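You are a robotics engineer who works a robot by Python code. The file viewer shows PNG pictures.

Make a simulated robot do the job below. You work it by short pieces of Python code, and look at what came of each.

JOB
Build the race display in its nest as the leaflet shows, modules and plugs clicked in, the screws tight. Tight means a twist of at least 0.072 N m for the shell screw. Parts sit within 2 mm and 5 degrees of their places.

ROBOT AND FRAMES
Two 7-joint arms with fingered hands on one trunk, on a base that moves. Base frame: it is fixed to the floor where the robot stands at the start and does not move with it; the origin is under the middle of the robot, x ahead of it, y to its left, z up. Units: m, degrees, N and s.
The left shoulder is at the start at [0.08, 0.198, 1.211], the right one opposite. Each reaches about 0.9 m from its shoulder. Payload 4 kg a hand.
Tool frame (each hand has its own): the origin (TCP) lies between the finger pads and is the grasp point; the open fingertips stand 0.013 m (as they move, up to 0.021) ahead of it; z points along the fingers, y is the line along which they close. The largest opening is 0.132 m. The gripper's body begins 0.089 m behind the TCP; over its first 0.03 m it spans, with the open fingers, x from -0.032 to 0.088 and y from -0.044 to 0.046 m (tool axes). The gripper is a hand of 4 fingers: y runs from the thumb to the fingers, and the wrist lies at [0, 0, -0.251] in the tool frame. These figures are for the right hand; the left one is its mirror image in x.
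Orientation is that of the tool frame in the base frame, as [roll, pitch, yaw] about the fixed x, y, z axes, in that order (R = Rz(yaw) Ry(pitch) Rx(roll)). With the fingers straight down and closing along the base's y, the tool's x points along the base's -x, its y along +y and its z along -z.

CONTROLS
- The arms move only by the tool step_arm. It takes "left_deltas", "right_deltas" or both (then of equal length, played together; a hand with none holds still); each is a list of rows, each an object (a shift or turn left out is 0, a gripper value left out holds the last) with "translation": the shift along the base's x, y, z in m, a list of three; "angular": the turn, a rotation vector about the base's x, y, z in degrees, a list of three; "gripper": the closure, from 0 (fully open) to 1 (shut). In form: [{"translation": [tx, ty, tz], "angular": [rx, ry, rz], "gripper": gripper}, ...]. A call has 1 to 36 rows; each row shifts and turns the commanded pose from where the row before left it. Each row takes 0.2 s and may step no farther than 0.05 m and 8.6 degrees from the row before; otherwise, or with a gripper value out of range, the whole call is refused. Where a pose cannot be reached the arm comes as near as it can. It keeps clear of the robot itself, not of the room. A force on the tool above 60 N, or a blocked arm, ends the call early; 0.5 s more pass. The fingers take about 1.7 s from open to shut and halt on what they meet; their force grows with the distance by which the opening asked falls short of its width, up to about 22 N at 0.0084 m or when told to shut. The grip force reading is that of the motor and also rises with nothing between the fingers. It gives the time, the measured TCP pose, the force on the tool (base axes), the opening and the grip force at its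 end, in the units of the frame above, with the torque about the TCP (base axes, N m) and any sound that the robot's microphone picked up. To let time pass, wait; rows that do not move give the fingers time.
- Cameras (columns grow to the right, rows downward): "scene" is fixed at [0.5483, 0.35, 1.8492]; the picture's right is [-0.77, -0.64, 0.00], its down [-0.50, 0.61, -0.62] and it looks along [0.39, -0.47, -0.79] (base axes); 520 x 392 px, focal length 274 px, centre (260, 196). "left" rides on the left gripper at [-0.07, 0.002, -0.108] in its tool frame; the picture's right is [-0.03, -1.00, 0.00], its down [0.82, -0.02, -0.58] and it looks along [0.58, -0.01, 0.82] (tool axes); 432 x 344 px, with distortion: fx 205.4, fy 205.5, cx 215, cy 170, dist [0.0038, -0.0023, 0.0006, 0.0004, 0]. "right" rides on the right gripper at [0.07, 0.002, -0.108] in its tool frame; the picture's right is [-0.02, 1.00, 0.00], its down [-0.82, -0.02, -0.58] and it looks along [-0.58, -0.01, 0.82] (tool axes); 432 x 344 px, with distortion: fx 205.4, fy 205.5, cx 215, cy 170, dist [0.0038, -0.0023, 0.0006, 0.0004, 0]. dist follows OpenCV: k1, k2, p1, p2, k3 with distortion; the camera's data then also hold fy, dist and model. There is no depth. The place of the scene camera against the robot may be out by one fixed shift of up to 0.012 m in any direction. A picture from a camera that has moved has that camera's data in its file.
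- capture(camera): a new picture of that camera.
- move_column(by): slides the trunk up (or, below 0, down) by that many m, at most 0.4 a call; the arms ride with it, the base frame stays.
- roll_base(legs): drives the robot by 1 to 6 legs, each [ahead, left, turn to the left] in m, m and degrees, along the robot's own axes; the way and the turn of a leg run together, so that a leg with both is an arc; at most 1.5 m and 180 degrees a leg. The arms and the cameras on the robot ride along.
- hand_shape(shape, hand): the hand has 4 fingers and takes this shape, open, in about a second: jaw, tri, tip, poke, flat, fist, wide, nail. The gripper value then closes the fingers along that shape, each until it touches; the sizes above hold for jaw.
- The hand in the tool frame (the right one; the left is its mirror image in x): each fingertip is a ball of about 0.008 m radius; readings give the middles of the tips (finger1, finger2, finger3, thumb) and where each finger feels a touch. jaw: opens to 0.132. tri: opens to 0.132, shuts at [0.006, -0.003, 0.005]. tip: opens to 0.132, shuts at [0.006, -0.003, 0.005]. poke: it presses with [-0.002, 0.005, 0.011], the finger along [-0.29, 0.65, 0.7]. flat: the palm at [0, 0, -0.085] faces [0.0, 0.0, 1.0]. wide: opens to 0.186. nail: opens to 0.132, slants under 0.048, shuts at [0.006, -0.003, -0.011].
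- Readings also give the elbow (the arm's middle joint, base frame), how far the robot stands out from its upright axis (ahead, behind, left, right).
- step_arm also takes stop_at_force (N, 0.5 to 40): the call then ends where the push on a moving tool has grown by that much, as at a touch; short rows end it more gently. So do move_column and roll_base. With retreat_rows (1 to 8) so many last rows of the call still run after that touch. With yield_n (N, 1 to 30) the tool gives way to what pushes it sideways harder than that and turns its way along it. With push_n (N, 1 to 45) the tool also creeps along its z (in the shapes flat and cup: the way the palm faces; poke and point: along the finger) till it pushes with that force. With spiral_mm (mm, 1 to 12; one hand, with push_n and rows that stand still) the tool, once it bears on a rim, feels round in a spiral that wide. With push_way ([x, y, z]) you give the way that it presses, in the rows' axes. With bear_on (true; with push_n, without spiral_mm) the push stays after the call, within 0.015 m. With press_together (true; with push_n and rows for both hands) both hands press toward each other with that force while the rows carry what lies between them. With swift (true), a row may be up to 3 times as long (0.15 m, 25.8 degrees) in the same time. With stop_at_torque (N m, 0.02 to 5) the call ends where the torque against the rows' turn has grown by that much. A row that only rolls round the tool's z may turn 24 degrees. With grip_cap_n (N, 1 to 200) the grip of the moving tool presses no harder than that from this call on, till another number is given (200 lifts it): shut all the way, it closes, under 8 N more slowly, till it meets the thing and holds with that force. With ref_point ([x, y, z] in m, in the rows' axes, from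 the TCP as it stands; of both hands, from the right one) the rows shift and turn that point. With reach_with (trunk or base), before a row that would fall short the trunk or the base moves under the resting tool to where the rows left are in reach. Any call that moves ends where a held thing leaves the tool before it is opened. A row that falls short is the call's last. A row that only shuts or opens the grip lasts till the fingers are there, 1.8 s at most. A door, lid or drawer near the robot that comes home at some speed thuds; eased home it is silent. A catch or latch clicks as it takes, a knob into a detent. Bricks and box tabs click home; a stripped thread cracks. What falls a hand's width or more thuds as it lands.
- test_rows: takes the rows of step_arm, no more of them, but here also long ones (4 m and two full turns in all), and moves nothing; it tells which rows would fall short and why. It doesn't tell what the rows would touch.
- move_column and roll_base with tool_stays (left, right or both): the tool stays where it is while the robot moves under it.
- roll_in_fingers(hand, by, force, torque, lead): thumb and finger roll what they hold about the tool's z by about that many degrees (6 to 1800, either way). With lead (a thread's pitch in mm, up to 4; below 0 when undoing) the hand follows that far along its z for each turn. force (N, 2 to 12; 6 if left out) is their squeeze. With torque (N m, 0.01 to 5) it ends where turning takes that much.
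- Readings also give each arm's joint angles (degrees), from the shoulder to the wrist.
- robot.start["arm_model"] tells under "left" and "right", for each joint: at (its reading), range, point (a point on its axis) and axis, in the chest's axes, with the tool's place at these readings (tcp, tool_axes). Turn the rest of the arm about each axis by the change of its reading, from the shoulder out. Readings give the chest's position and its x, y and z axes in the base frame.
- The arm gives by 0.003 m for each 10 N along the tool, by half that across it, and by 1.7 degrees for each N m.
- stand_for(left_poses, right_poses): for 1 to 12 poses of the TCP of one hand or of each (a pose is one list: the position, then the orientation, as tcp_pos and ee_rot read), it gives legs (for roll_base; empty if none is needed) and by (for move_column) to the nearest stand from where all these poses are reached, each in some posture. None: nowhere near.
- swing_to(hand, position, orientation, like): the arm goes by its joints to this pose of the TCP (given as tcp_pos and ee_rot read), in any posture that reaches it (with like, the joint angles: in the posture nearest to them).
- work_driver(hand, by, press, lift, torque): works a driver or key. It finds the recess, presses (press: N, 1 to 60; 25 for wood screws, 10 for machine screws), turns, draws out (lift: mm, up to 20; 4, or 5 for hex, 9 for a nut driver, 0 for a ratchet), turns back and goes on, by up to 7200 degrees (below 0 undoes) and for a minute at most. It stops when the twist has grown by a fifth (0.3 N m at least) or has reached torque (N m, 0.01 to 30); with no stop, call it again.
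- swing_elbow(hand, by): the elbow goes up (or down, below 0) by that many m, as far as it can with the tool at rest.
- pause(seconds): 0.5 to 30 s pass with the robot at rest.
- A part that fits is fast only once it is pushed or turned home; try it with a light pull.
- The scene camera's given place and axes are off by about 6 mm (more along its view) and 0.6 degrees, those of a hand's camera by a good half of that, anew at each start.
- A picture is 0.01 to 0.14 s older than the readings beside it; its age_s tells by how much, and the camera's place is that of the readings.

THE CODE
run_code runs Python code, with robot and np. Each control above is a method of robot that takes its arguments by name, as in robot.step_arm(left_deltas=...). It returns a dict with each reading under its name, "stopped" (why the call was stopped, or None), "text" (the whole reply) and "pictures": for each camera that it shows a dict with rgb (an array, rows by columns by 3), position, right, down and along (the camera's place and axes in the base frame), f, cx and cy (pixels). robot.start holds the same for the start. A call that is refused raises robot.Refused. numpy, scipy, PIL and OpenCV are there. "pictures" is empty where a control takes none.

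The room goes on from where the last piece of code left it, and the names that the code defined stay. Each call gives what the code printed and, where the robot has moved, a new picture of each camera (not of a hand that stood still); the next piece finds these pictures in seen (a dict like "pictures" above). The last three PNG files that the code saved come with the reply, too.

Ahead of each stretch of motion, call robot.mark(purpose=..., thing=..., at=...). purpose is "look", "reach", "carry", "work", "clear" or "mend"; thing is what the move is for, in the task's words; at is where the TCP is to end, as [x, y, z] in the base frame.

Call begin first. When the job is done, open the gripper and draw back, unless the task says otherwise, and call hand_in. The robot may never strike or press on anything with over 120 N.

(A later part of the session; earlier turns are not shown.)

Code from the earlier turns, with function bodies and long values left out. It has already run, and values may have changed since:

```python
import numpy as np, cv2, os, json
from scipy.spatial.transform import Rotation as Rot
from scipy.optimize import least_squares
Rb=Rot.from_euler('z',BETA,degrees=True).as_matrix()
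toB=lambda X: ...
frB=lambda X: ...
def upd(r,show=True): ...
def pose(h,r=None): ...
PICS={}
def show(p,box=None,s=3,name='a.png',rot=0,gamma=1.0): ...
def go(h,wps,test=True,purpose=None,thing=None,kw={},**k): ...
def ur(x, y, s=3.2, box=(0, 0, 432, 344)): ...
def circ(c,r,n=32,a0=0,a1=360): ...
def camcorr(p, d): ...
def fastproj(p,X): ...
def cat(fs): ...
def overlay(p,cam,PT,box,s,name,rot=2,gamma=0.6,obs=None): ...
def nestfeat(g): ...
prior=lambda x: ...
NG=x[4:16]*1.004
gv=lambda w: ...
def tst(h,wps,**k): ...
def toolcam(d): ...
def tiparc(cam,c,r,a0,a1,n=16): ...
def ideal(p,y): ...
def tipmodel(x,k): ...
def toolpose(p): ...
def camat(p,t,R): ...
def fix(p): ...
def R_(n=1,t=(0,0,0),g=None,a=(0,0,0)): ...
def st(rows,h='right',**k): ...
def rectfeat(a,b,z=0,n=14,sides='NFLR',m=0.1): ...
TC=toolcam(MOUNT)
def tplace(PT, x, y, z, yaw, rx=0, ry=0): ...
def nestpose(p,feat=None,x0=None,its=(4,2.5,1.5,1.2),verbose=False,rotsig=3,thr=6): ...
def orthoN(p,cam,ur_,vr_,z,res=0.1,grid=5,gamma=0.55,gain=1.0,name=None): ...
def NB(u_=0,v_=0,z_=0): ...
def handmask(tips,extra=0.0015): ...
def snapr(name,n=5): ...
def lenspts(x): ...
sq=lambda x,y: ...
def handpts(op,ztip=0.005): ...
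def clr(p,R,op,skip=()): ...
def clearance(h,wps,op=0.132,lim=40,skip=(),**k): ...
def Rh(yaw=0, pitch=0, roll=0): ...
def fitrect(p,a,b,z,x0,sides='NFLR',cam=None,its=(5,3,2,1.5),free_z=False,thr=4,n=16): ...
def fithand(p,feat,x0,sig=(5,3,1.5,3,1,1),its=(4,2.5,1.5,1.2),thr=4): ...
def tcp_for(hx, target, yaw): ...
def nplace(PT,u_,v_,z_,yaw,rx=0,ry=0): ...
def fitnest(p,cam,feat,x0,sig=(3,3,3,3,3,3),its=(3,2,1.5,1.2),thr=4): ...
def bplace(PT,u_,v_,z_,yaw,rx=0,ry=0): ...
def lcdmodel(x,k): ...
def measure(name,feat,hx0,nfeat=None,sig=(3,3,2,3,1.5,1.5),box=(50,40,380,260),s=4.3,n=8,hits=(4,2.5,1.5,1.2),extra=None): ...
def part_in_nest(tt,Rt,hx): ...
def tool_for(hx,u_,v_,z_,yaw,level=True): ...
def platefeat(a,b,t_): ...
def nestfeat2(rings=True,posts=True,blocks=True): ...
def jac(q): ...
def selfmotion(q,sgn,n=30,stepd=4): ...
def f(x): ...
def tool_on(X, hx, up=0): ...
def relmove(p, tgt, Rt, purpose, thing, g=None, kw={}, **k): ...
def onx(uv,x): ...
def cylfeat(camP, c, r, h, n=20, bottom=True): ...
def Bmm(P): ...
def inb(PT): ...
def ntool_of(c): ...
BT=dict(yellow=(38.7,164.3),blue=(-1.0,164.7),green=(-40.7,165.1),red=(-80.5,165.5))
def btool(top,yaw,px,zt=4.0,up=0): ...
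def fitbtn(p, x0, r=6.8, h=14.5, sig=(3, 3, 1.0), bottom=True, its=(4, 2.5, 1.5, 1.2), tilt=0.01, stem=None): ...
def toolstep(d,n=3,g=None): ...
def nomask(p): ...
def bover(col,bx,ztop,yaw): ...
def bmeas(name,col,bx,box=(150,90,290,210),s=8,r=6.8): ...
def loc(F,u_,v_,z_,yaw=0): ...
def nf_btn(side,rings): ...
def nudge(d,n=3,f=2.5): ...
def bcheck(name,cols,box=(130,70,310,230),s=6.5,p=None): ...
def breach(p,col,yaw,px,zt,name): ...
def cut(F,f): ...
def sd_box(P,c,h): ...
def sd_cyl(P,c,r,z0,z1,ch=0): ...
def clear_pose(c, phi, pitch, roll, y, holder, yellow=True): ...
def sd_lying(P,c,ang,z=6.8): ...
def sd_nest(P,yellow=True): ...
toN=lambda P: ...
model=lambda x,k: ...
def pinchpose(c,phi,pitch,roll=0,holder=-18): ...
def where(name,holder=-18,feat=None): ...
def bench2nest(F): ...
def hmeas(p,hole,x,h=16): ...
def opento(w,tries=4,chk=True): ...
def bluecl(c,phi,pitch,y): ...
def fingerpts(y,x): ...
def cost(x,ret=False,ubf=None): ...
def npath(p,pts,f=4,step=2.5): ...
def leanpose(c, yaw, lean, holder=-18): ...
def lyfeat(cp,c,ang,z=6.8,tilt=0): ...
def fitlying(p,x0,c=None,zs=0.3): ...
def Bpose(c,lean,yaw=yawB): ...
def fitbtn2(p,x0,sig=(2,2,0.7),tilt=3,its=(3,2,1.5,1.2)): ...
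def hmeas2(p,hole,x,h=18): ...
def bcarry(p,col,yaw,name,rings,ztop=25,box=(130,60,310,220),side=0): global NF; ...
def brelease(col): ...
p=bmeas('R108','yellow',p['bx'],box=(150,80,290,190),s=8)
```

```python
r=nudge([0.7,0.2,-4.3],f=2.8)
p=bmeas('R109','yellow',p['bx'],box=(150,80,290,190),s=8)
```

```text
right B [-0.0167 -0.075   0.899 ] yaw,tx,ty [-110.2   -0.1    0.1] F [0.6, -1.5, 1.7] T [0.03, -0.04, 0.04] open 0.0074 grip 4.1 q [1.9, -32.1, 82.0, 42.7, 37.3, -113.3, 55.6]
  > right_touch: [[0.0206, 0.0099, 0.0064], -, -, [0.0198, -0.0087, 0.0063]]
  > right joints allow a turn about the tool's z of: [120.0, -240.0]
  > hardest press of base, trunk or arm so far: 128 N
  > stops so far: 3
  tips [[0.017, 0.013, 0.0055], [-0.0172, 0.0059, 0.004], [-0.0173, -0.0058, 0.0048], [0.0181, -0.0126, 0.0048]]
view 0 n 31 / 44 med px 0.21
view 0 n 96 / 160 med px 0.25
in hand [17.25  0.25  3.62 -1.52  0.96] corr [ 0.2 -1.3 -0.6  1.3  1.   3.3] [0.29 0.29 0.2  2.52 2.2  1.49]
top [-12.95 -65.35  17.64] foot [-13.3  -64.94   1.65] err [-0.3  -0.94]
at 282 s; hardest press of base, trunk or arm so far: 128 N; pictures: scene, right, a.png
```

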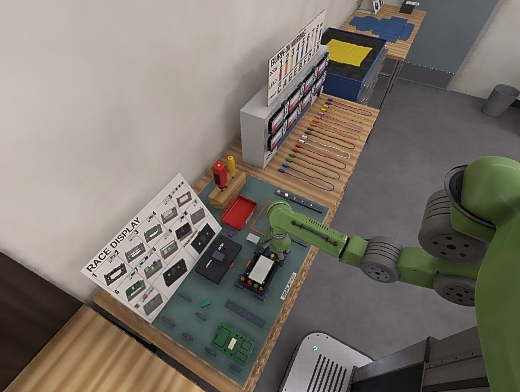

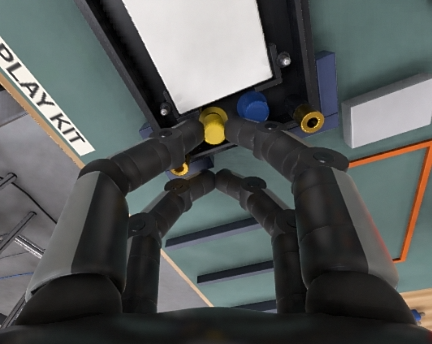

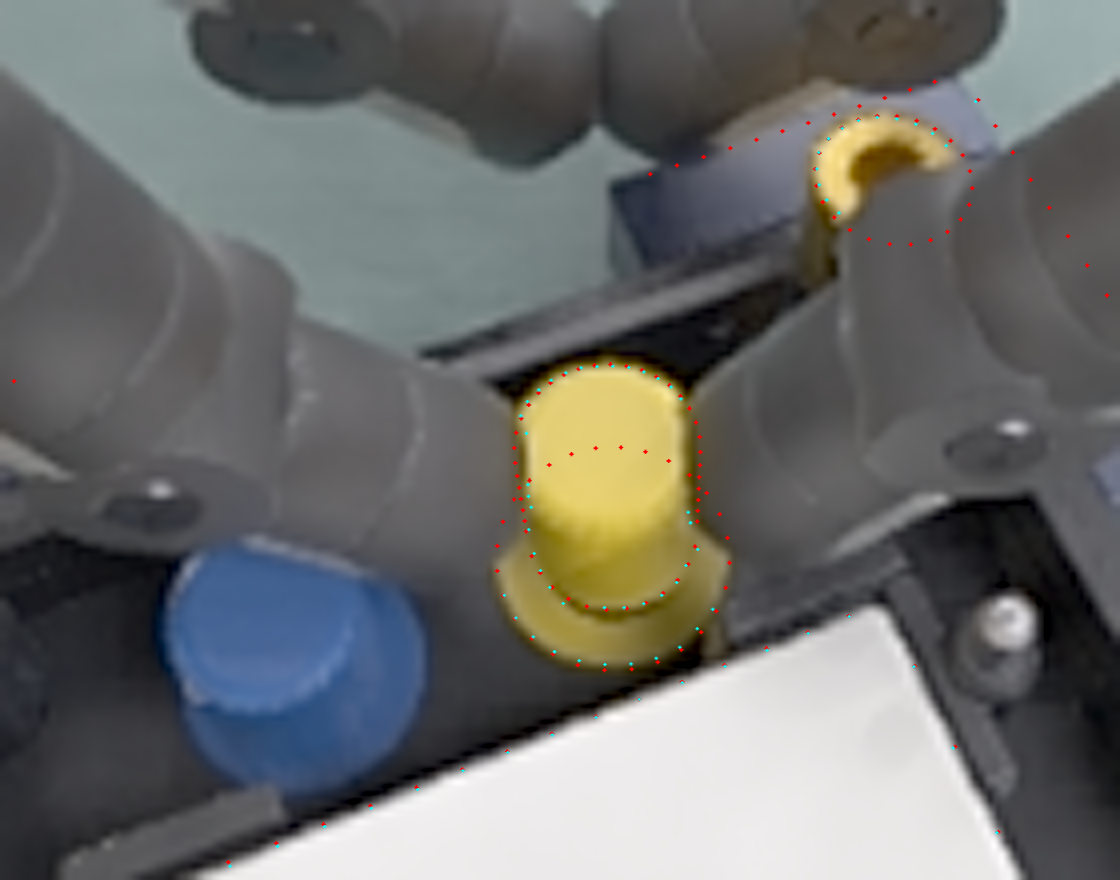

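```python
robot.mark(purpose='clear',thing='yellow button',at=[float(x) for x in pose('right')[0]+[0,0,0.038]])
for i in range(4):
    r=upd(robot.step_arm(right_deltas=R_(1 if i==0 else 2,g=gv(0.0168))))
    T=np.array(r['right_fingertips']); a=T[0,1]-T[3,1]-0.016; print('A pair %.1f'%(a*1000),r.get('right_touch'))
    if a>0.0142: break
p=snapr('R110',6); show(p,(150,80,290,190),8,'b.png',rot=2,gamma=0.6)
if a>0.0142:
    st(R_(1,(0,0,0.004))+R_(1,(0,0,0.011))+R_(1,(0,0,0.015),g=gv(0.03))+R_(1,(0,0,0.008)))
    NF=cut(nf_btn(0,[]),lambda P:P[:,1]<10); NF=cat([NF,circ([13,-64,0],NG[2],14,10,170),circ([-13,-64,0],NG[2],14,10,170)])
    p=bcheck('R111',['blue','yellow'],box=(130,30,310,190))
```

```text
A pair 16.9 [[0.0128, 0.0225, 0.0101], None, None, [0.0244, -0.0181, 0.0077]]
right B [-0.017  -0.0755  0.9372] yaw,tx,ty [-110.    0.    0.] F [0.3, -0.6, -0.1] T [0.03, -0.01, -0.04] open 0.0306 grip 0.0 q [1.8, -34.3, 86.8, 46.0, 42.1, -121.9, 60.5]
  > right joints allow a turn about the tool's z of: [110.0, -260.0]
  > hardest press of base, trunk or arm so far: 128 N
  > stops so far: 3
  tips [[0.0181, 0.0238, 0.0054], [-0.0182, 0.0215, 0.005], [-0.018, -0.0214, 0.0047], [0.0176, -0.0228, 0.0051]]
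view 0 n 121 / 160 med px 0.20
view 0 n 32 / 32 med px 0.16
blue [ 13.44 -63.74  14.34] [0.12 0.47 1.31]
view 0 n 31 / 32 med px 0.13
yellow [-12.49 -64.28  13.83] [0.2  0.46 1.29]
at 285 s; hardest press of base, trunk or arm so far: 128 N; pictures: scene, right, b.png, a.png
```

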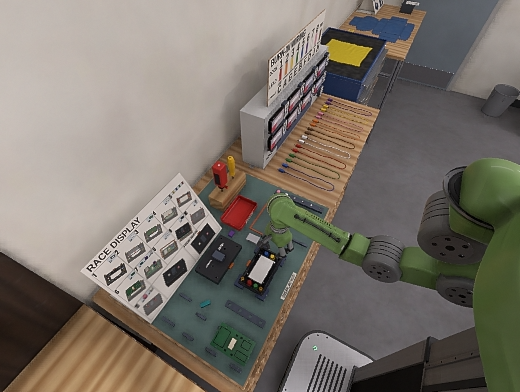

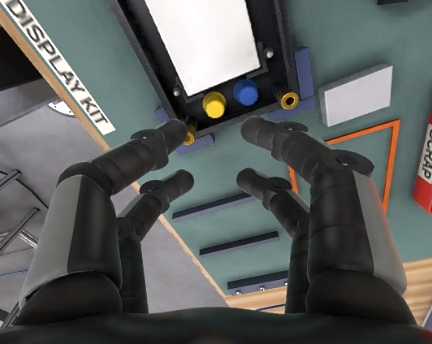

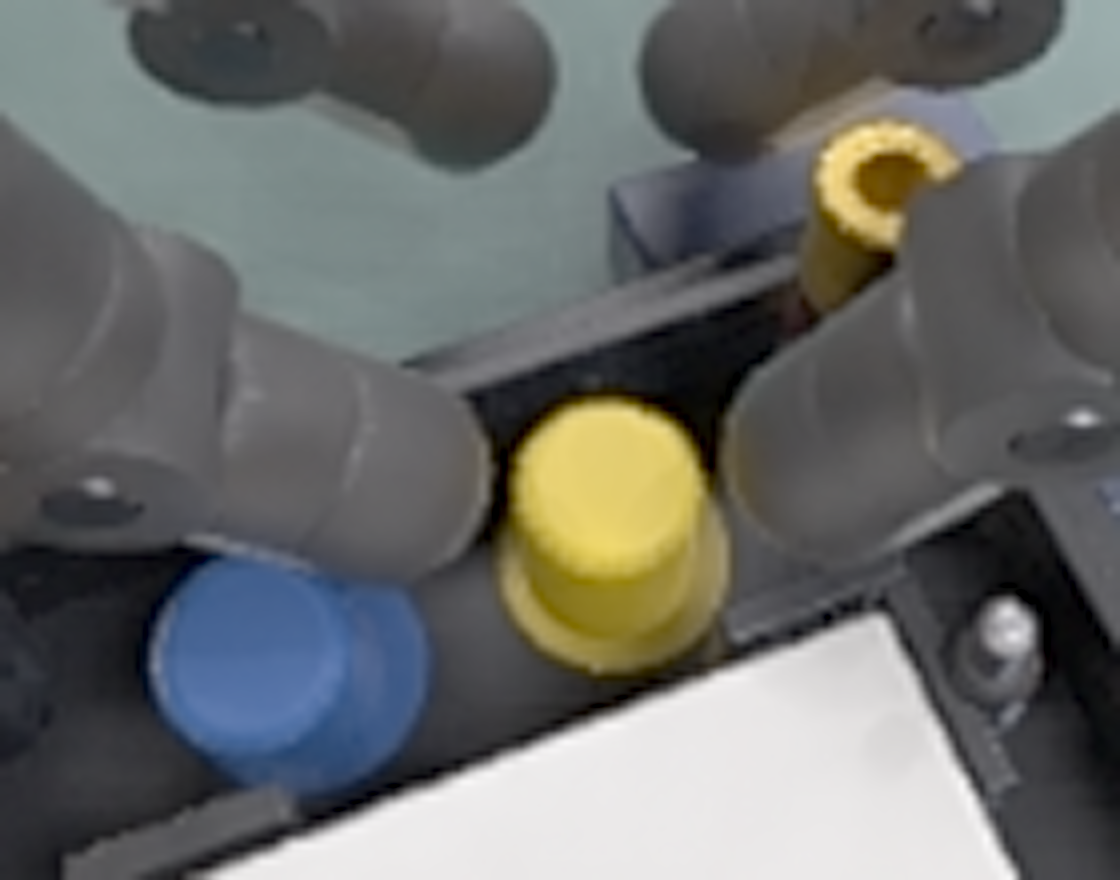

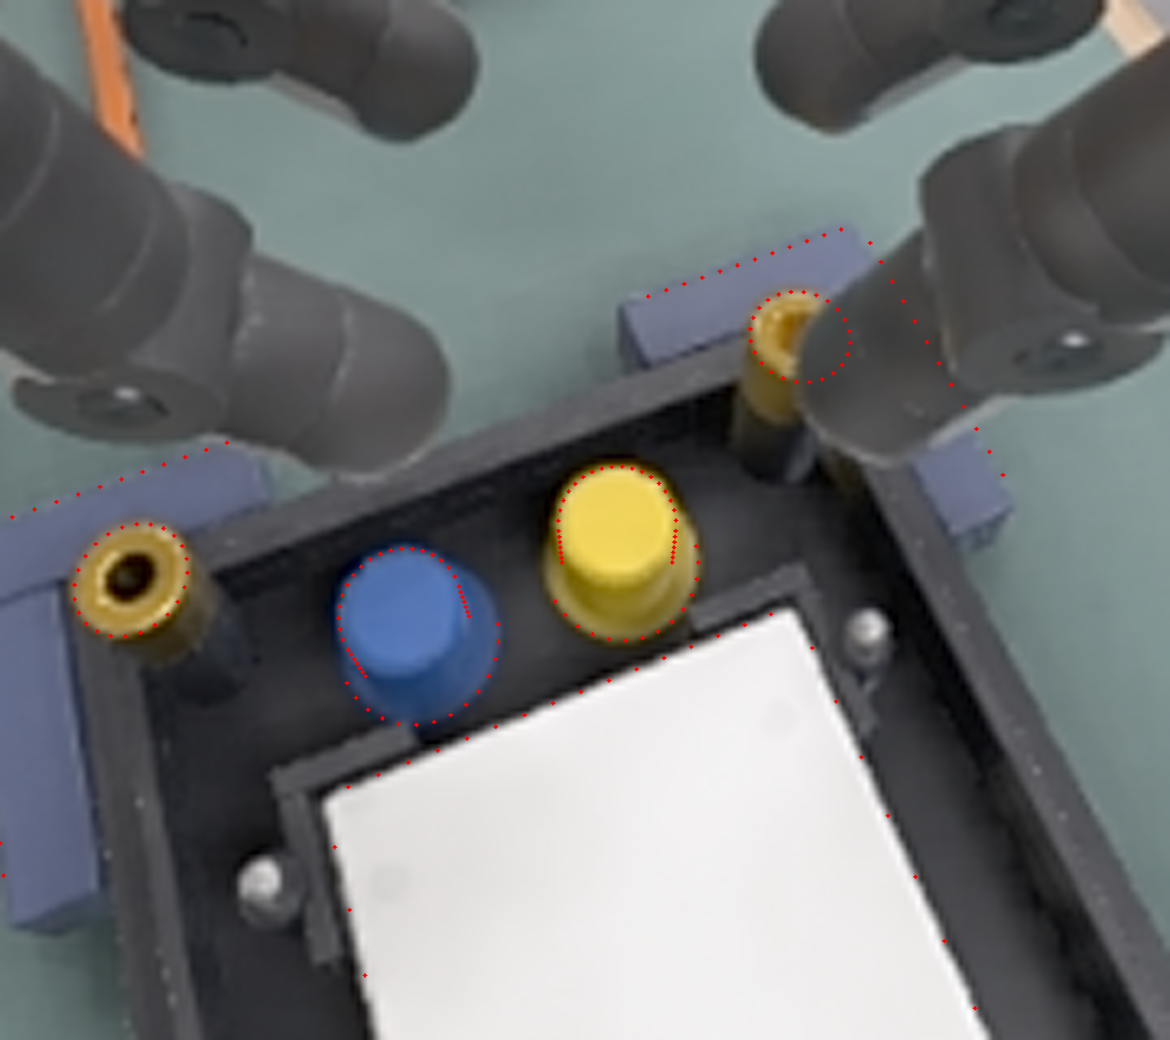

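```python
show(PICS['R98'],(0,0,330,100),4.5,'a.png',rot=2,gamma=0.8)
show(PICS['R63'],(130,185,310,285),7.5,'b.png',rot=2,gamma=0.7)
show(PICS['R75'],(135,215,305,310),8,'c.png',rot=2,gamma=0.7)
```

```text
at 285 s; hardest press of base, trunk or arm so far: 128 N; pictures: a.png, b.png, c.png
```

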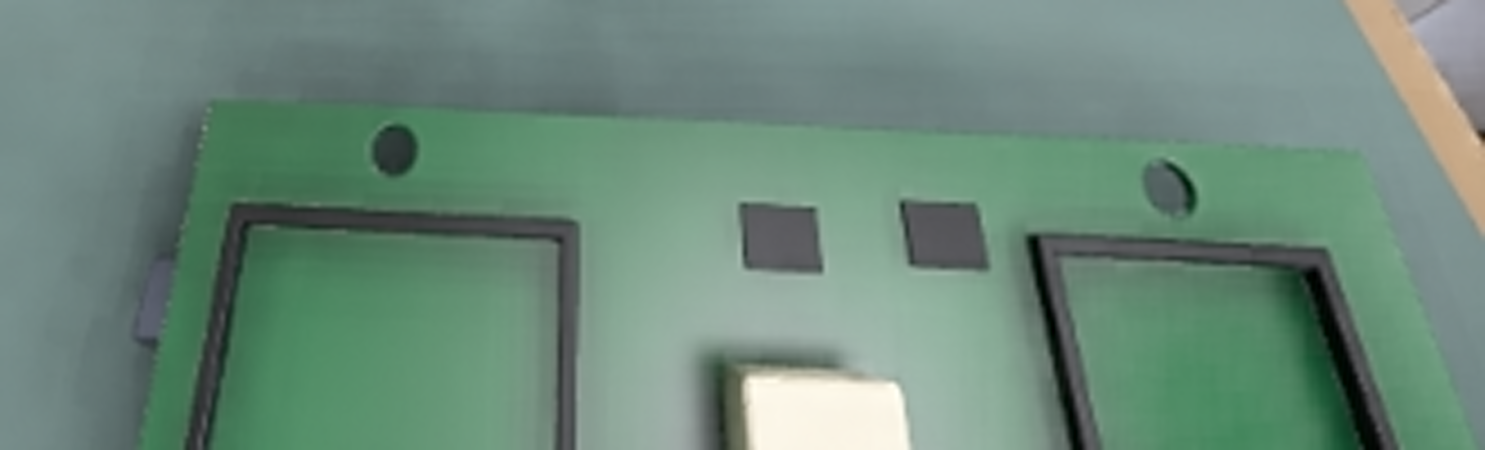

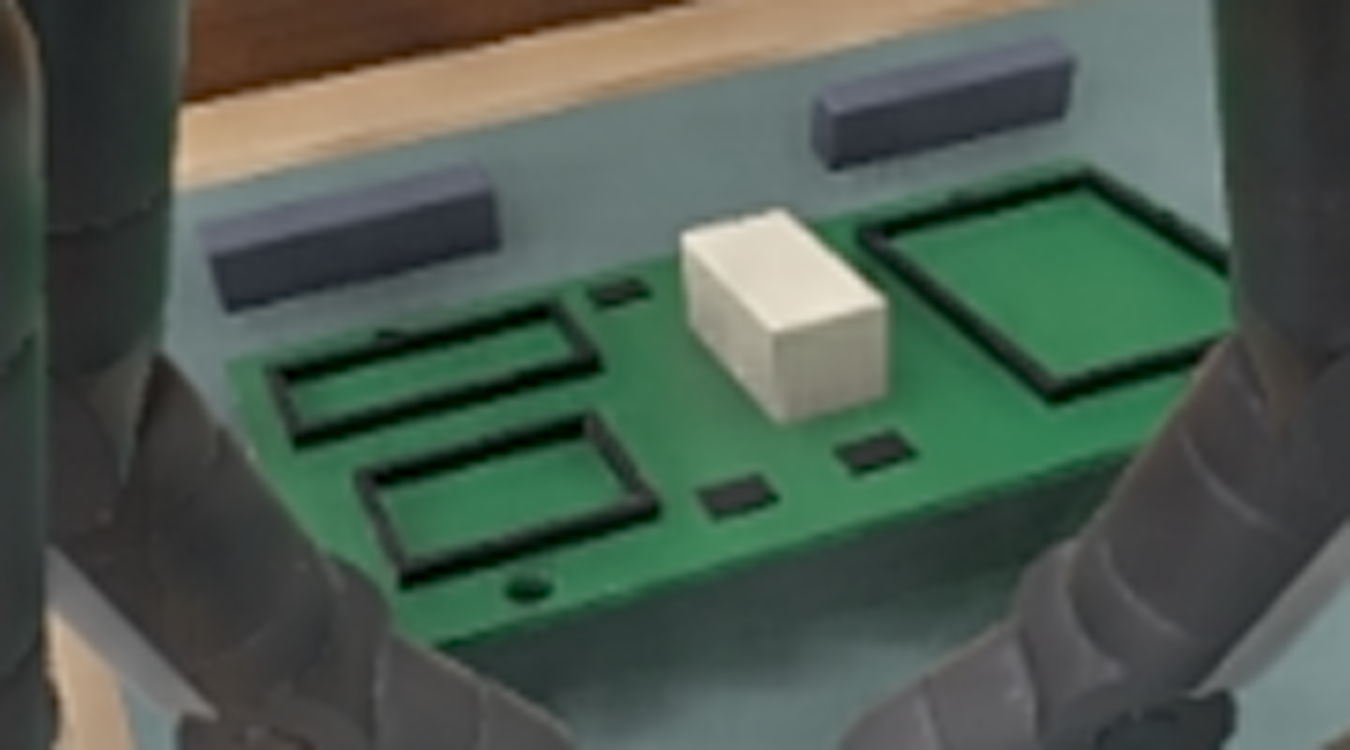

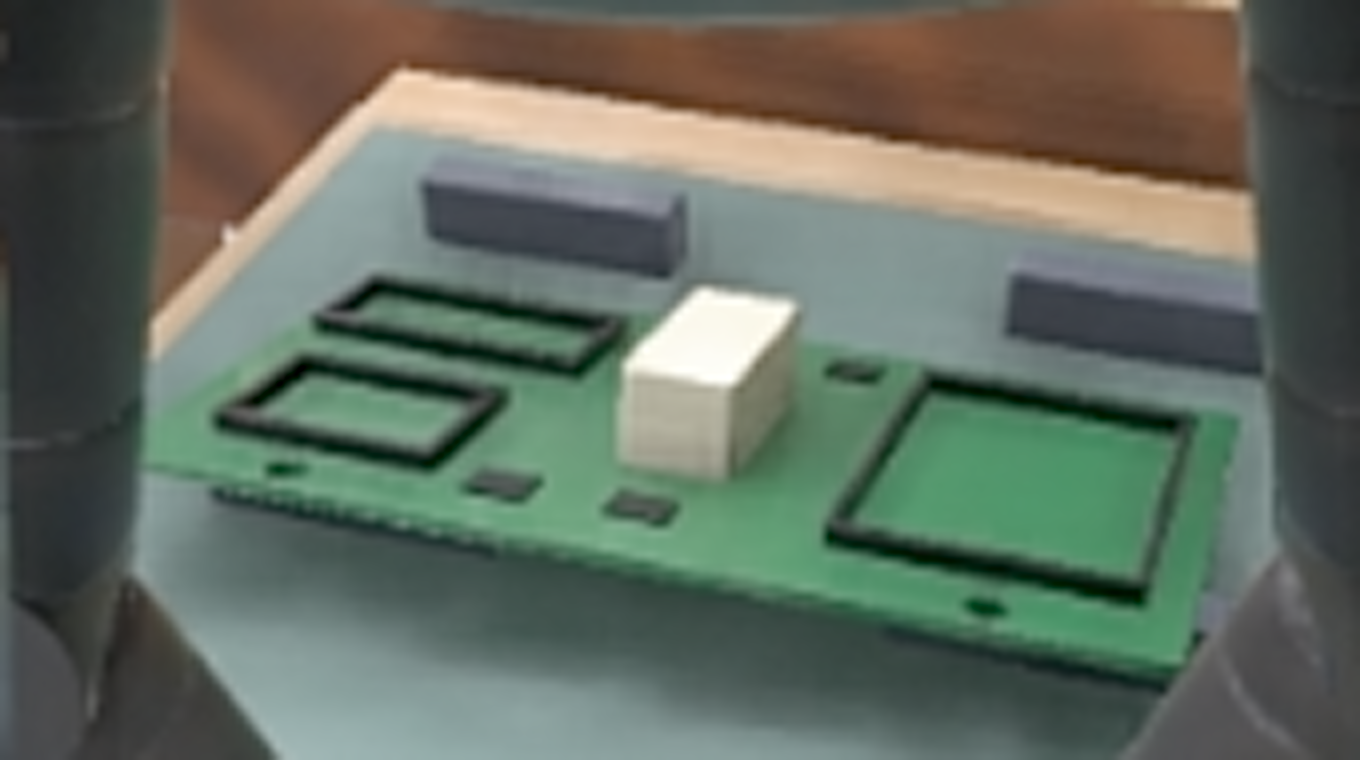

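```python
B98=((0,0,330,100),4.5); B63=((130,185,310,285),7.5); B75=((135,215,305,310),8)
def pt(B,x,y): return ur(x,y,B[1],B[0])
def G(x):
    a,b,cu,cv,hu,hv,h=x[6:13]
    g={}
    for su,s1 in((1,'+'),(-1,'-')):
        for sv,s2 in((1,'+'),(-1,'-')):
            g['c'+s1+s2]=[su*a,sv*b,0]; g['h'+s1+s2]=[su*32,sv*42,0]; g['t'+s1+s2]=[cu+su*hu,cv+sv*hv,h]; g['b'+s1+s2]=[cu+su*hu,cv+sv*hv,0]
            for j,n in enumerate('GPT'):
                f=x[14+4*j:18+4*j]; g[n+s1+s2]=[f[0]+su*f[2],f[1]+sv*f[3],x[13]]
    return g
OBS={'R98':(B98,{'c++':(210,101),'c+-':(1362,152),'h++':(394,150),'h+-':(1169,189),'t++':(744,374),'t+-':(900,381),'G++':(233,204),'G+-':(579,222),'P++':(1038,236),'P+-':(1330,250)}),
'R63':(B63,{'t--':(680,238),'t-+':(779,209),'t++':(886,299),'t+-':(772,334),'b+-':(783,424),'b++':(887,391),'c--':(228,360),'c-+':(1080,155),'h+-':(528,590),'h--':(388,335),'h-+':(962,195),'T--':(268,368),'T-+':(557,299),'T++':(604,357),'T+-':(292,433),'P--':(354,468),'P-+':(594,412),'P++':(662,505),'P+-':(400,572),'G--':(856,222),'G-+':(1089,166),'G+-':(1050,392)}),
'R75':(B75,{'t--':(707,286),'t-+':(799,300),'t++':(728,385),'t+-':(621,369),'b++':(728,480),'b+-':(619,461),'c-+':(1240,416),'c++':(1172,668),'h+-':(285,470),'h++':(985,607),'T--':(372,276),'T-+':(630,316),'T++':(583,362),'T+-':(312,316),'P--':(302,354),'P-+':(512,389),'P++':(437,454),'P+-':(215,413),'G--':(922,371),'G-+':(1197,413),'G++':(1147,590),'G+-':(824,530)})}
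def pcbplace(F,X):  # X: u,v,z,yaw,rx,ry (bench)
    return bplace(F,*X[:6])
def f(x):
    g=G(x); rs=[]
    for k,(n,(B,o)) in enumerate(OBS.items()):
        c=camcorr(PICS[n].get('ncam') or fix(PICS[n]),np.r_[x[26+3*k:29+3*k],0,0,0]*1e-3)
        P=pcbplace((np.array([g[q] for q in o],float),np.zeros((len(o),3))),x)[0]
        rs.append((fastproj(c,P)-np.array([pt(B,*v) for v in o.values()])).ravel()/0.4)
    return np.r_[np.concatenate(rs),x[26:]/0.7]
x0=np.r_[-35,258,879,-90,0,-12,36,64,0,0,15,7,14,2.5, 0,42,24,17, 17,-42,10,13, -18,-42,9,19, np.zeros(9)]
s_=least_squares(f,x0,loss='soft_l1'); X=s_.x; print(X.round(2)); print(np.abs(s_.fun).mean()*0.4,np.abs(s_.fun).max()*0.4)
PCBX=X.copy()
```

```text
[-33.31 262.69 878.14 -90.04  -0.   -10.7   36.26  63.5   -0.71   0.2   15.14   6.76  11.46   2.4   -0.14  39.96  26.07  18.28  15.44 -39.86  11.24  14.39
 -16.92 -39.6    9.11  19.31   0.19  -0.06  -0.87  -0.14  -0.44   0.    -0.04   0.55   0.86]
0.2598690671072114 1.0022311874534182
at 285 s; hardest press of base, trunk or arm so far: 128 N; pictures: none, as the robot has not moved
```

```python
def framefeat(f,h=2.4,n=8): return loc(rectfeat(f[2],f[3],0,n,'FLRN',m=0.08),f[0],f[1],h)
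PA,PB=36.2,63.5
FPCB=cat([rectfeat(PA,PB,0,20,'FLRN',m=0.04)]+[circ([su*32,sv*42,0],2.3,10) for su in(1,-1) for sv in(1,-1)]+[loc(rectfeat(15.1,6.8,0,8,'FLRN'),-0.5,0.1,11.6)])
hxP=np.array([-0.4,0,14.5,0,0,0.])
XP=PCBX[:6].copy()
t,R=tool_on(XP,hxP,15); print(toB(t),np.round(Rb.T@R,2))
t0,R0=PICS['R111']['ntool']
r=go('right',[(t0+0.8*(t-t0)*[1,1,0]+[0,0,0.003],R,gv(0.0195)),(t-R[:,2]*0.012,R),(t,R)],purpose='reach',thing='PCB',start=(t0,R0),smooth=0.03)
p=snapr('R112',8)
hx,sd,HP,ho=fithand(p,FPCB,hxP+[0,0,15,0,0,0],sig=(4,4,3,3,2,2),its=(5,3,2,1.5)); print(hx.round(2),sd.round(2))
overlay(p,TC,HP,(90,50,340,230),5,'a.png',gamma=0.7,obs=ho)
```

```text
[-0.0333  0.2686  0.9071] [[ 0.    1.   -0.  ]
 [ 0.98 -0.   -0.19]
 [-0.19 -0.   -0.98]]
right B [-0.0351  0.2688  0.9077] yaw,tx,ty [-90.1 -11.    0. ] F [0.0, 0.9, -1.0] T [0.0, -0.01, 0.0] open 0.0197 grip 0.0 q [-47.3, 15.4, 56.6, 13.8, 30.7, -114.9, 85.7]
  > right joints allow a turn about the tool's z of: [90.0, -270.0]
  > hardest press of base, trunk or arm so far: 128 N
  > stops so far: 3
view 0 n 92 / 152 med px 0.27
[-0.72  0.76 28.62  0.14  0.51 -0.89] [0.11 0.09 0.25 0.16 0.31 0.4 ]
at 288 s; hardest press of base, trunk or arm so far: 128 N; pictures: scene, right, a.png
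```

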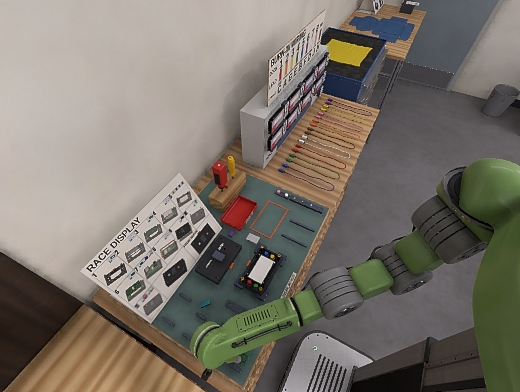

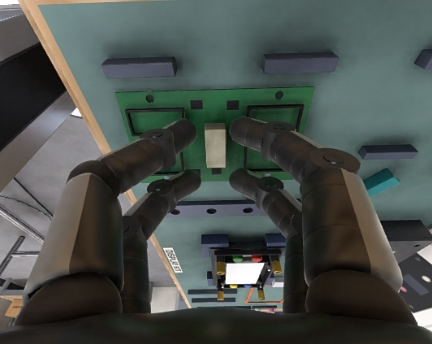

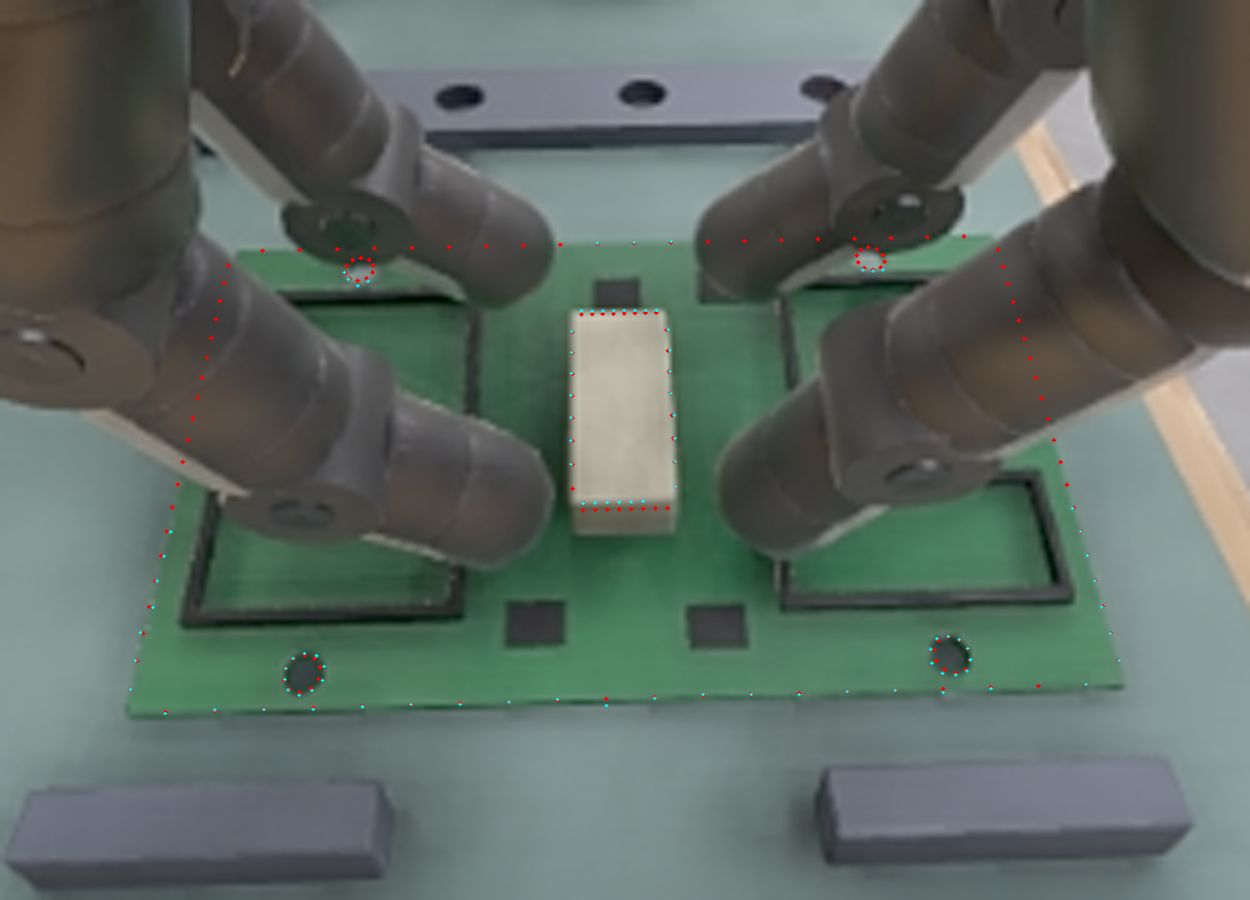

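```python
FPCB=cat([rectfeat(PA,PB,0,20,'FLRN',m=0.04)]+[circ([su*32,sv*42,0],2.3,10) for su in(1,-1) for sv in(1,-1)]+[loc(rectfeat(15.0,6.9,0,8,'FLRN'),0,0,12)])
robot.mark(purpose='reach',thing='PCB',at=[float(x) for x in tool_on(XP,hxP)[0]])
r=st(toolstep([-0.7,0.6,13.9]))
p=snapr('R113',6)
hx,sd,HP,ho=fithand(p,FPCB,np.array([0,0,14.7,0,0.5,-0.5]),sig=(3,3,2,2,2,2)); print(hx.round(2),sd.round(2))
overlay(p,TC,HP,(90,50,340,230),5,'a.png',gamma=0.7,obs=ho)
```

```text
right B [-0.0332  0.2661  0.8929] yaw,tx,ty [-90.2 -10.8   0. ] F [0.1, 0.1, 1.1] T [-0.01, 0.04, -0.03] open 0.0196 grip 0.0 q [-46.9, 15.1, 54.6, 15.2, 29.9, -113.4, 84.6]
  > right_touch: [-, [-0.0182, 0.0208, 0.0119], -, [0.0216, -0.0212, 0.0121]]
  > right joints allow a turn about the tool's z of: [90.0, -260.0]
  > hardest press of base, trunk or arm so far: 128 N
  > stops so far: 3
  tips [[0.0189, 0.017, 0.0049], [-0.0177, 0.0174, 0.0046], [-0.0181, -0.0174, 0.0051], [0.0181, -0.0164, 0.0054]]
view 0 n 87 / 152 med px 0.17
[-0.17 -0.43 14.65 -0.04 -0.05 -0.46] [0.1  0.07 0.23 0.15 0.24 0.49]
at 289 s; hardest press of base, trunk or arm so far: 128 N; pictures: scene, right, a.png
```

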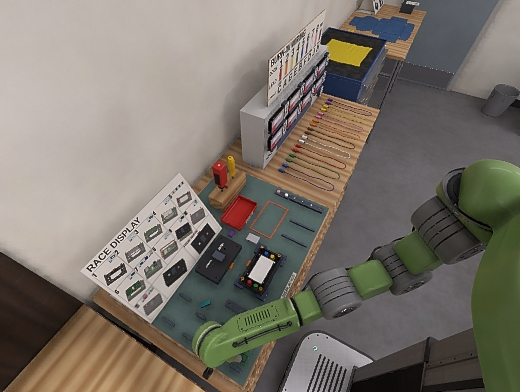

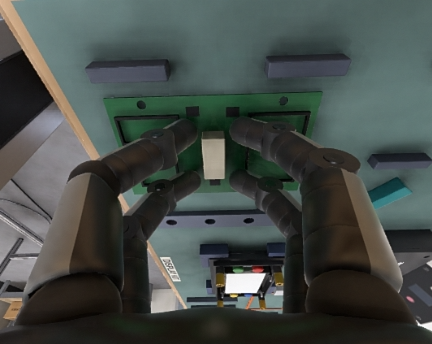

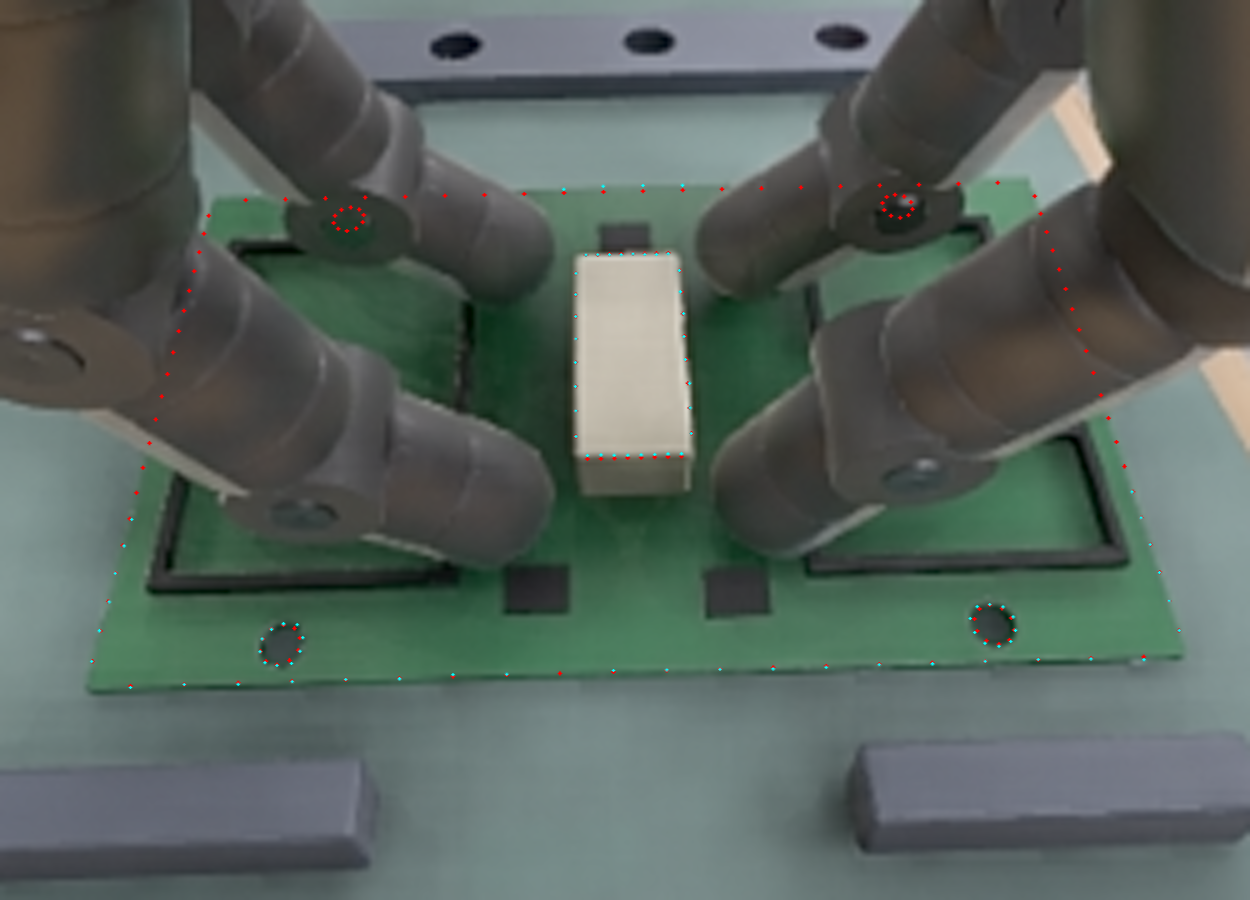

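```python
r=st(R_(1,g=1.0)+R_(1),grip_cap_n=10)
robot.mark(purpose='carry',thing='PCB',at=[float(x) for x in NB(0,0,33)])
r=st(R_(1,(0,0,0.003))+R_(1,(0,0,0.006))+R_(1,(0,-0.002,0.008)))
p=snapr('R114',6)
hx,sd,HP,ho=fithand(p,FPCB,hx,sig=(3,3,2,2,2,2)); print(hx.round(2),sd.round(2))
overlay(p,TC,HP,(90,50,340,230),5,'a.png',gamma=0.7,obs=ho)
```

```text
right B [-0.0322  0.2663  0.8937] yaw,tx,ty [-90.1 -10.9   0. ] F [0.1, 1.1, 1.1] T [-0.03, -0.01, 0.04] open 0.0071 grip 10.1 q [-46.9, 15.1, 54.7, 15.1, 29.9, -113.5, 84.7]
  > left_mean force: [-0.12, -0.1, 0.34]
  > right_mean force: [-0.3, 0.53, 2.14]
  > right_touch: [[0.0142, 0.0066, 0.0049], [-0.017, 0.0093, 0.009], [-0.0146, -0.0068, 0.006], [0.0143, -0.0066, 0.0063]]
  > right joints allow a turn about the tool's z of: [90.0, -260.0]
  > hardest press of base, trunk or arm so far: 128 N
  > stops so far: 3
  tips [[0.0175, 0.0136, 0.0054], [-0.0174, 0.0121, 0.0055], [-0.0185, -0.0122, 0.006], [0.0183, -0.0123, 0.006]]
right B [-0.0333  0.2641  0.9089] yaw,tx,ty [-90.2 -10.8   0. ] F [-0.3, -0.2, 0.0] T [0.05, 0.01, 0.01] open 0.0051 grip 9.5 q [-46.7, 13.3, 58.8, 14.9, 31.5, -116.4, 85.7]
  > right_touch: [[0.0173, 0.0, 0.0029], [-0.015, 0.0019, 0.0023], [-0.0157, -0.0009, 0.0028], [0.017, -0.0038, 0.0042]]
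  > right joints allow a turn about the tool's z of: [90.0, -270.0]
  > hardest press of base, trunk or arm so far: 128 N
  > stops so far: 3
  tips [[0.0187, 0.0061, 0.0031], [-0.0181, 0.0058, 0.0033], [-0.0175, -0.0073, 0.0031], [0.0186, -0.0071, 0.0044]]
view 0 n 12 / 152 med px 0.17
[ 0.49 -1.87 15.46 -0.03 -1.13 -0.38] [0.24 0.2  0.7  0.39 0.56 1.69]
at 291 s; hardest press of base, trunk or arm so far: 128 N; pictures: scene, right, a.png
```

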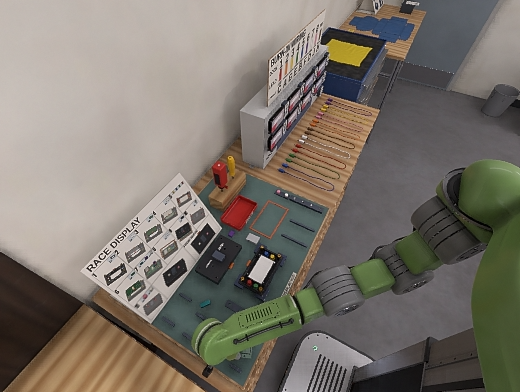

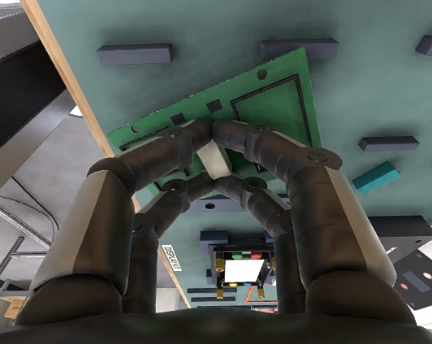

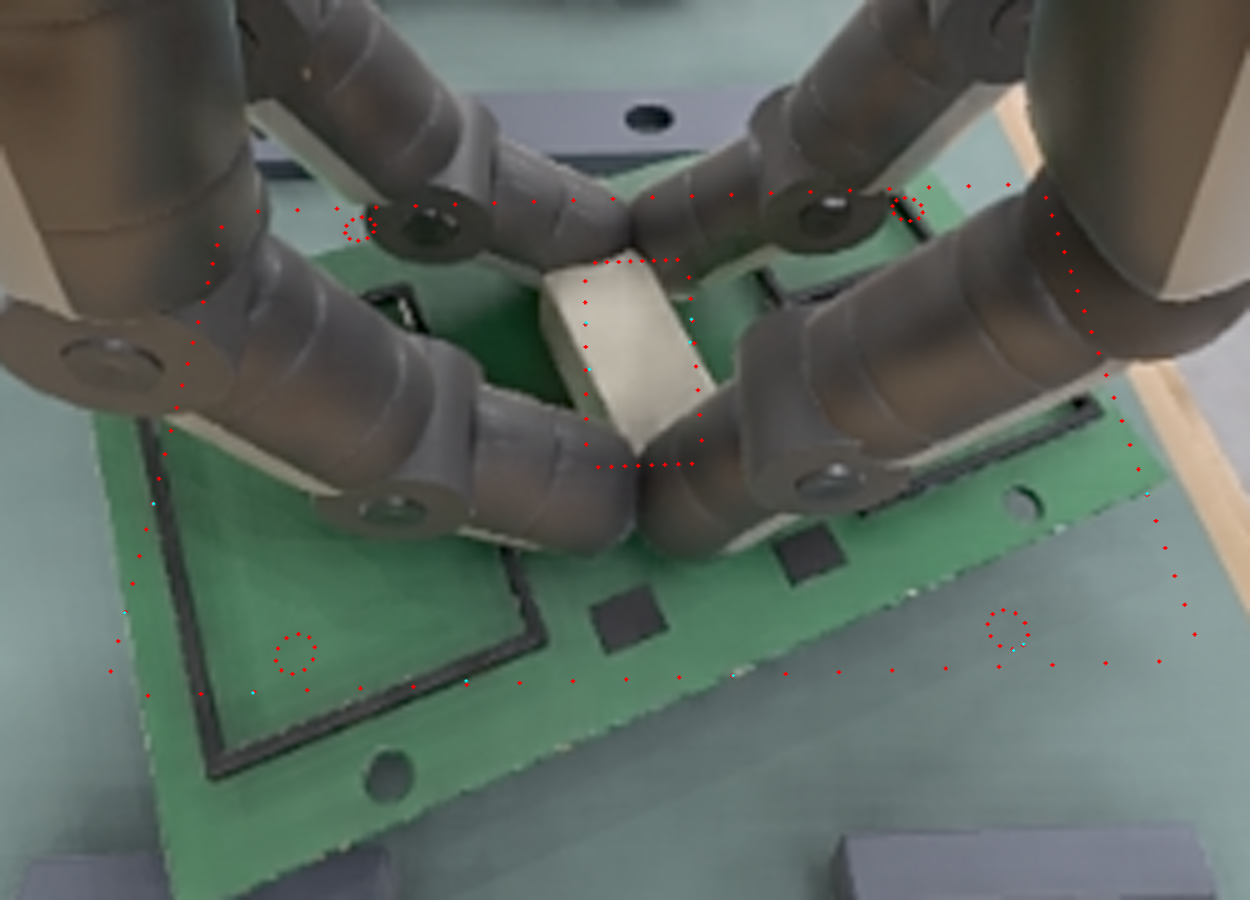

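```python
FR=dict(G=(0,40,26.1,18.3),P=(15.5,-40,11.3,14.4),T=(-17,-39.8,9.1,19.3))
FPCB2=cat([FPCB]+[framefeat(f) for f in FR.values()])
best=None
for yw in(-26,-22,-18,18,22,26):
    for rx in(-5,0,5):
        h0=np.array([0,0,14.7,yw,rx,0.]); 
        import io,contextlib
        with contextlib.redirect_stdout(io.StringIO()):
            h,sd,HP,ho=fithand(p,FPCB,h0,sig=(3,3,2,4,5,5),its=(8,6,4,2.5,1.5))
        d=((fastproj(TC,HP[0])-ho[0])*ho[1]).sum(1); sc=(ho[2]&(np.abs(d)<0.7)).sum()
        if best is None or sc>best[0]: best=(sc,h,sd,HP,ho)
sc,hx,sd,HP,ho=best; print(sc,hx.round(2),sd.round(2))
overlay(p,TC,HP,(90,30,340,230),5,'a.png',gamma=0.7,obs=ho)
```

```text
55 [ 2.54 -0.44 13.26 22.63  6.73  1.07] [0.1  0.1  0.29 0.21 0.47 0.66]
at 291 s; hardest press of base, trunk or arm so far: 128 N; pictures: a.png
```

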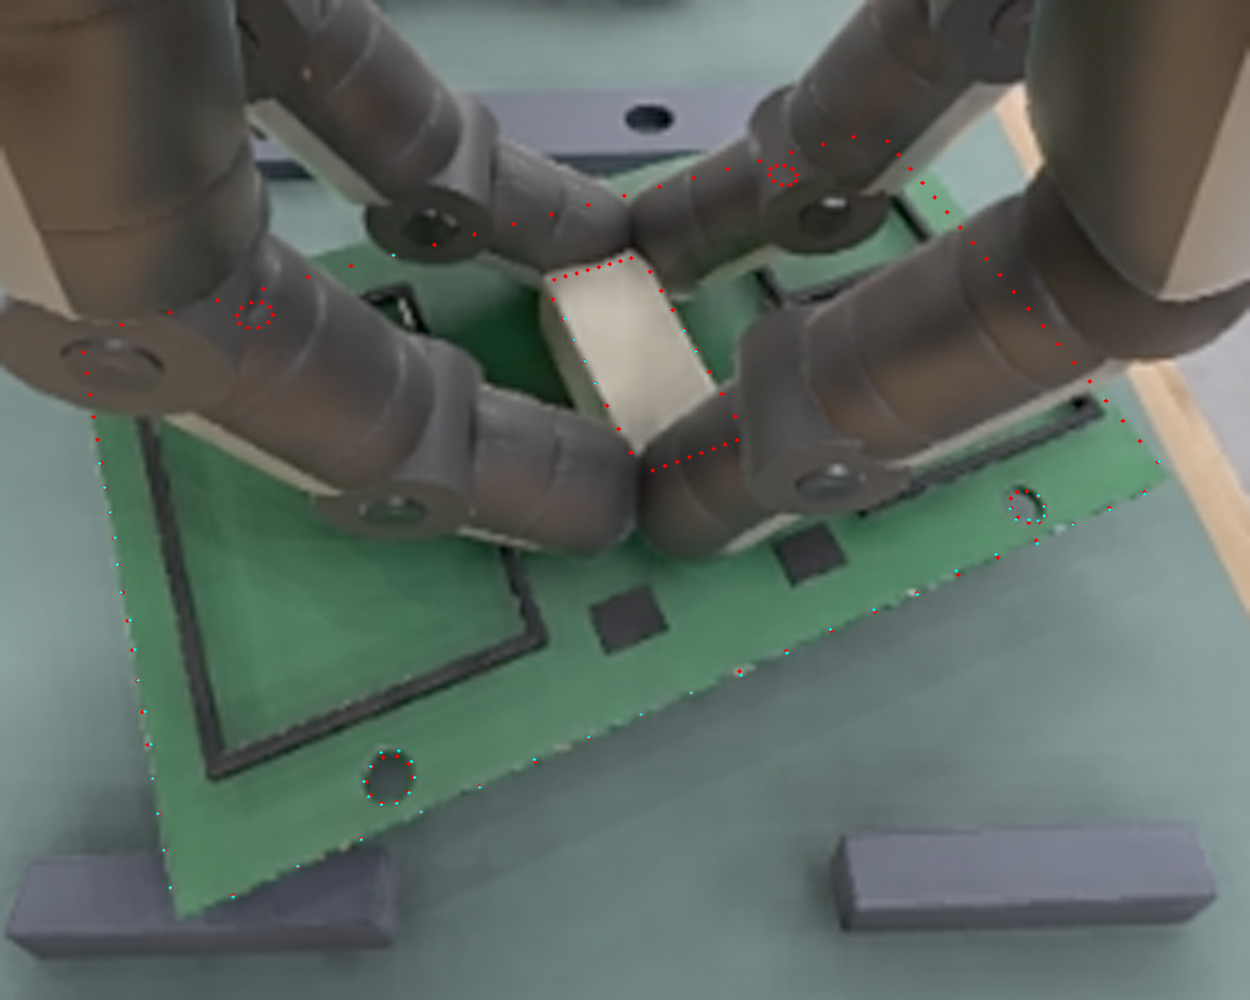

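```python
def tool_at(hx,P,yaw):  # part level, bench yaw, origin at bench point P (m)
    Mh=np.diag([-1.,1,-1])@Rot.from_euler('xyz',[hx[4],hx[5],hx[3]],degrees=True).as_matrix()
    Rt=Rb@Rot.from_euler('z',yaw,degrees=True).as_matrix()@Mh.T; return frB(P)-Rt@(hx[:3]/1000),Rt
t0,R0=toolpose(p); print(part_in_nest(t0,R0,hx))
t,R=tool_at(hx,[-0.02,0.225,0.921],-35)
r=go('right',[(t0+[0,0,0.012],R0),(t,R)],purpose='carry',thing='PCB',start=(t0,R0),vmax=0.02,wmax=6)
p=snapr('R115',6)
hx,sd,HP,ho=fithand(p,FPCB,hx,sig=(3,3,2,3,3,3),its=(6,4,2.5,1.5)); print(hx.round(2),sd.round(2))
overlay(p,TC,HP,(90,30,340,230),5,'a.png',gamma=0.7,obs=ho)
```

```text
[-36.75 259.5   18.72 -67.06   2.57  -8.91]
right B [-0.0202  0.2245  0.9344] yaw,tx,ty [-57.8  -6.3   3. ] F [-0.1, 0.4, -0.9] T [-0.01, 0.0, -0.01] open 0.0042 grip 10.0 q [-39.8, 4.9, 66.6, 20.8, 39.1, -122.0, 49.3]
  > right_touch: [[0.0171, 0.0002, 0.0034], [-0.0151, 0.0019, 0.0028], [-0.0171, -0.0018, 0.0026], [0.0173, -0.0044, 0.0037]]
  > right joints allow a turn about the tool's z of: [120.0, -240.0]
  > hardest press of base, trunk or arm so far: 128 N
  > stops so far: 3
view 0 n 59 / 152 med px 0.23
[ 2.39 -0.26 12.78 24.48  6.22 -0.95] [0.1  0.09 0.29 0.19 0.43 0.71]
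at 293 s; hardest press of base, trunk or arm so far: 128 N; pictures: scene, right, a.png
```

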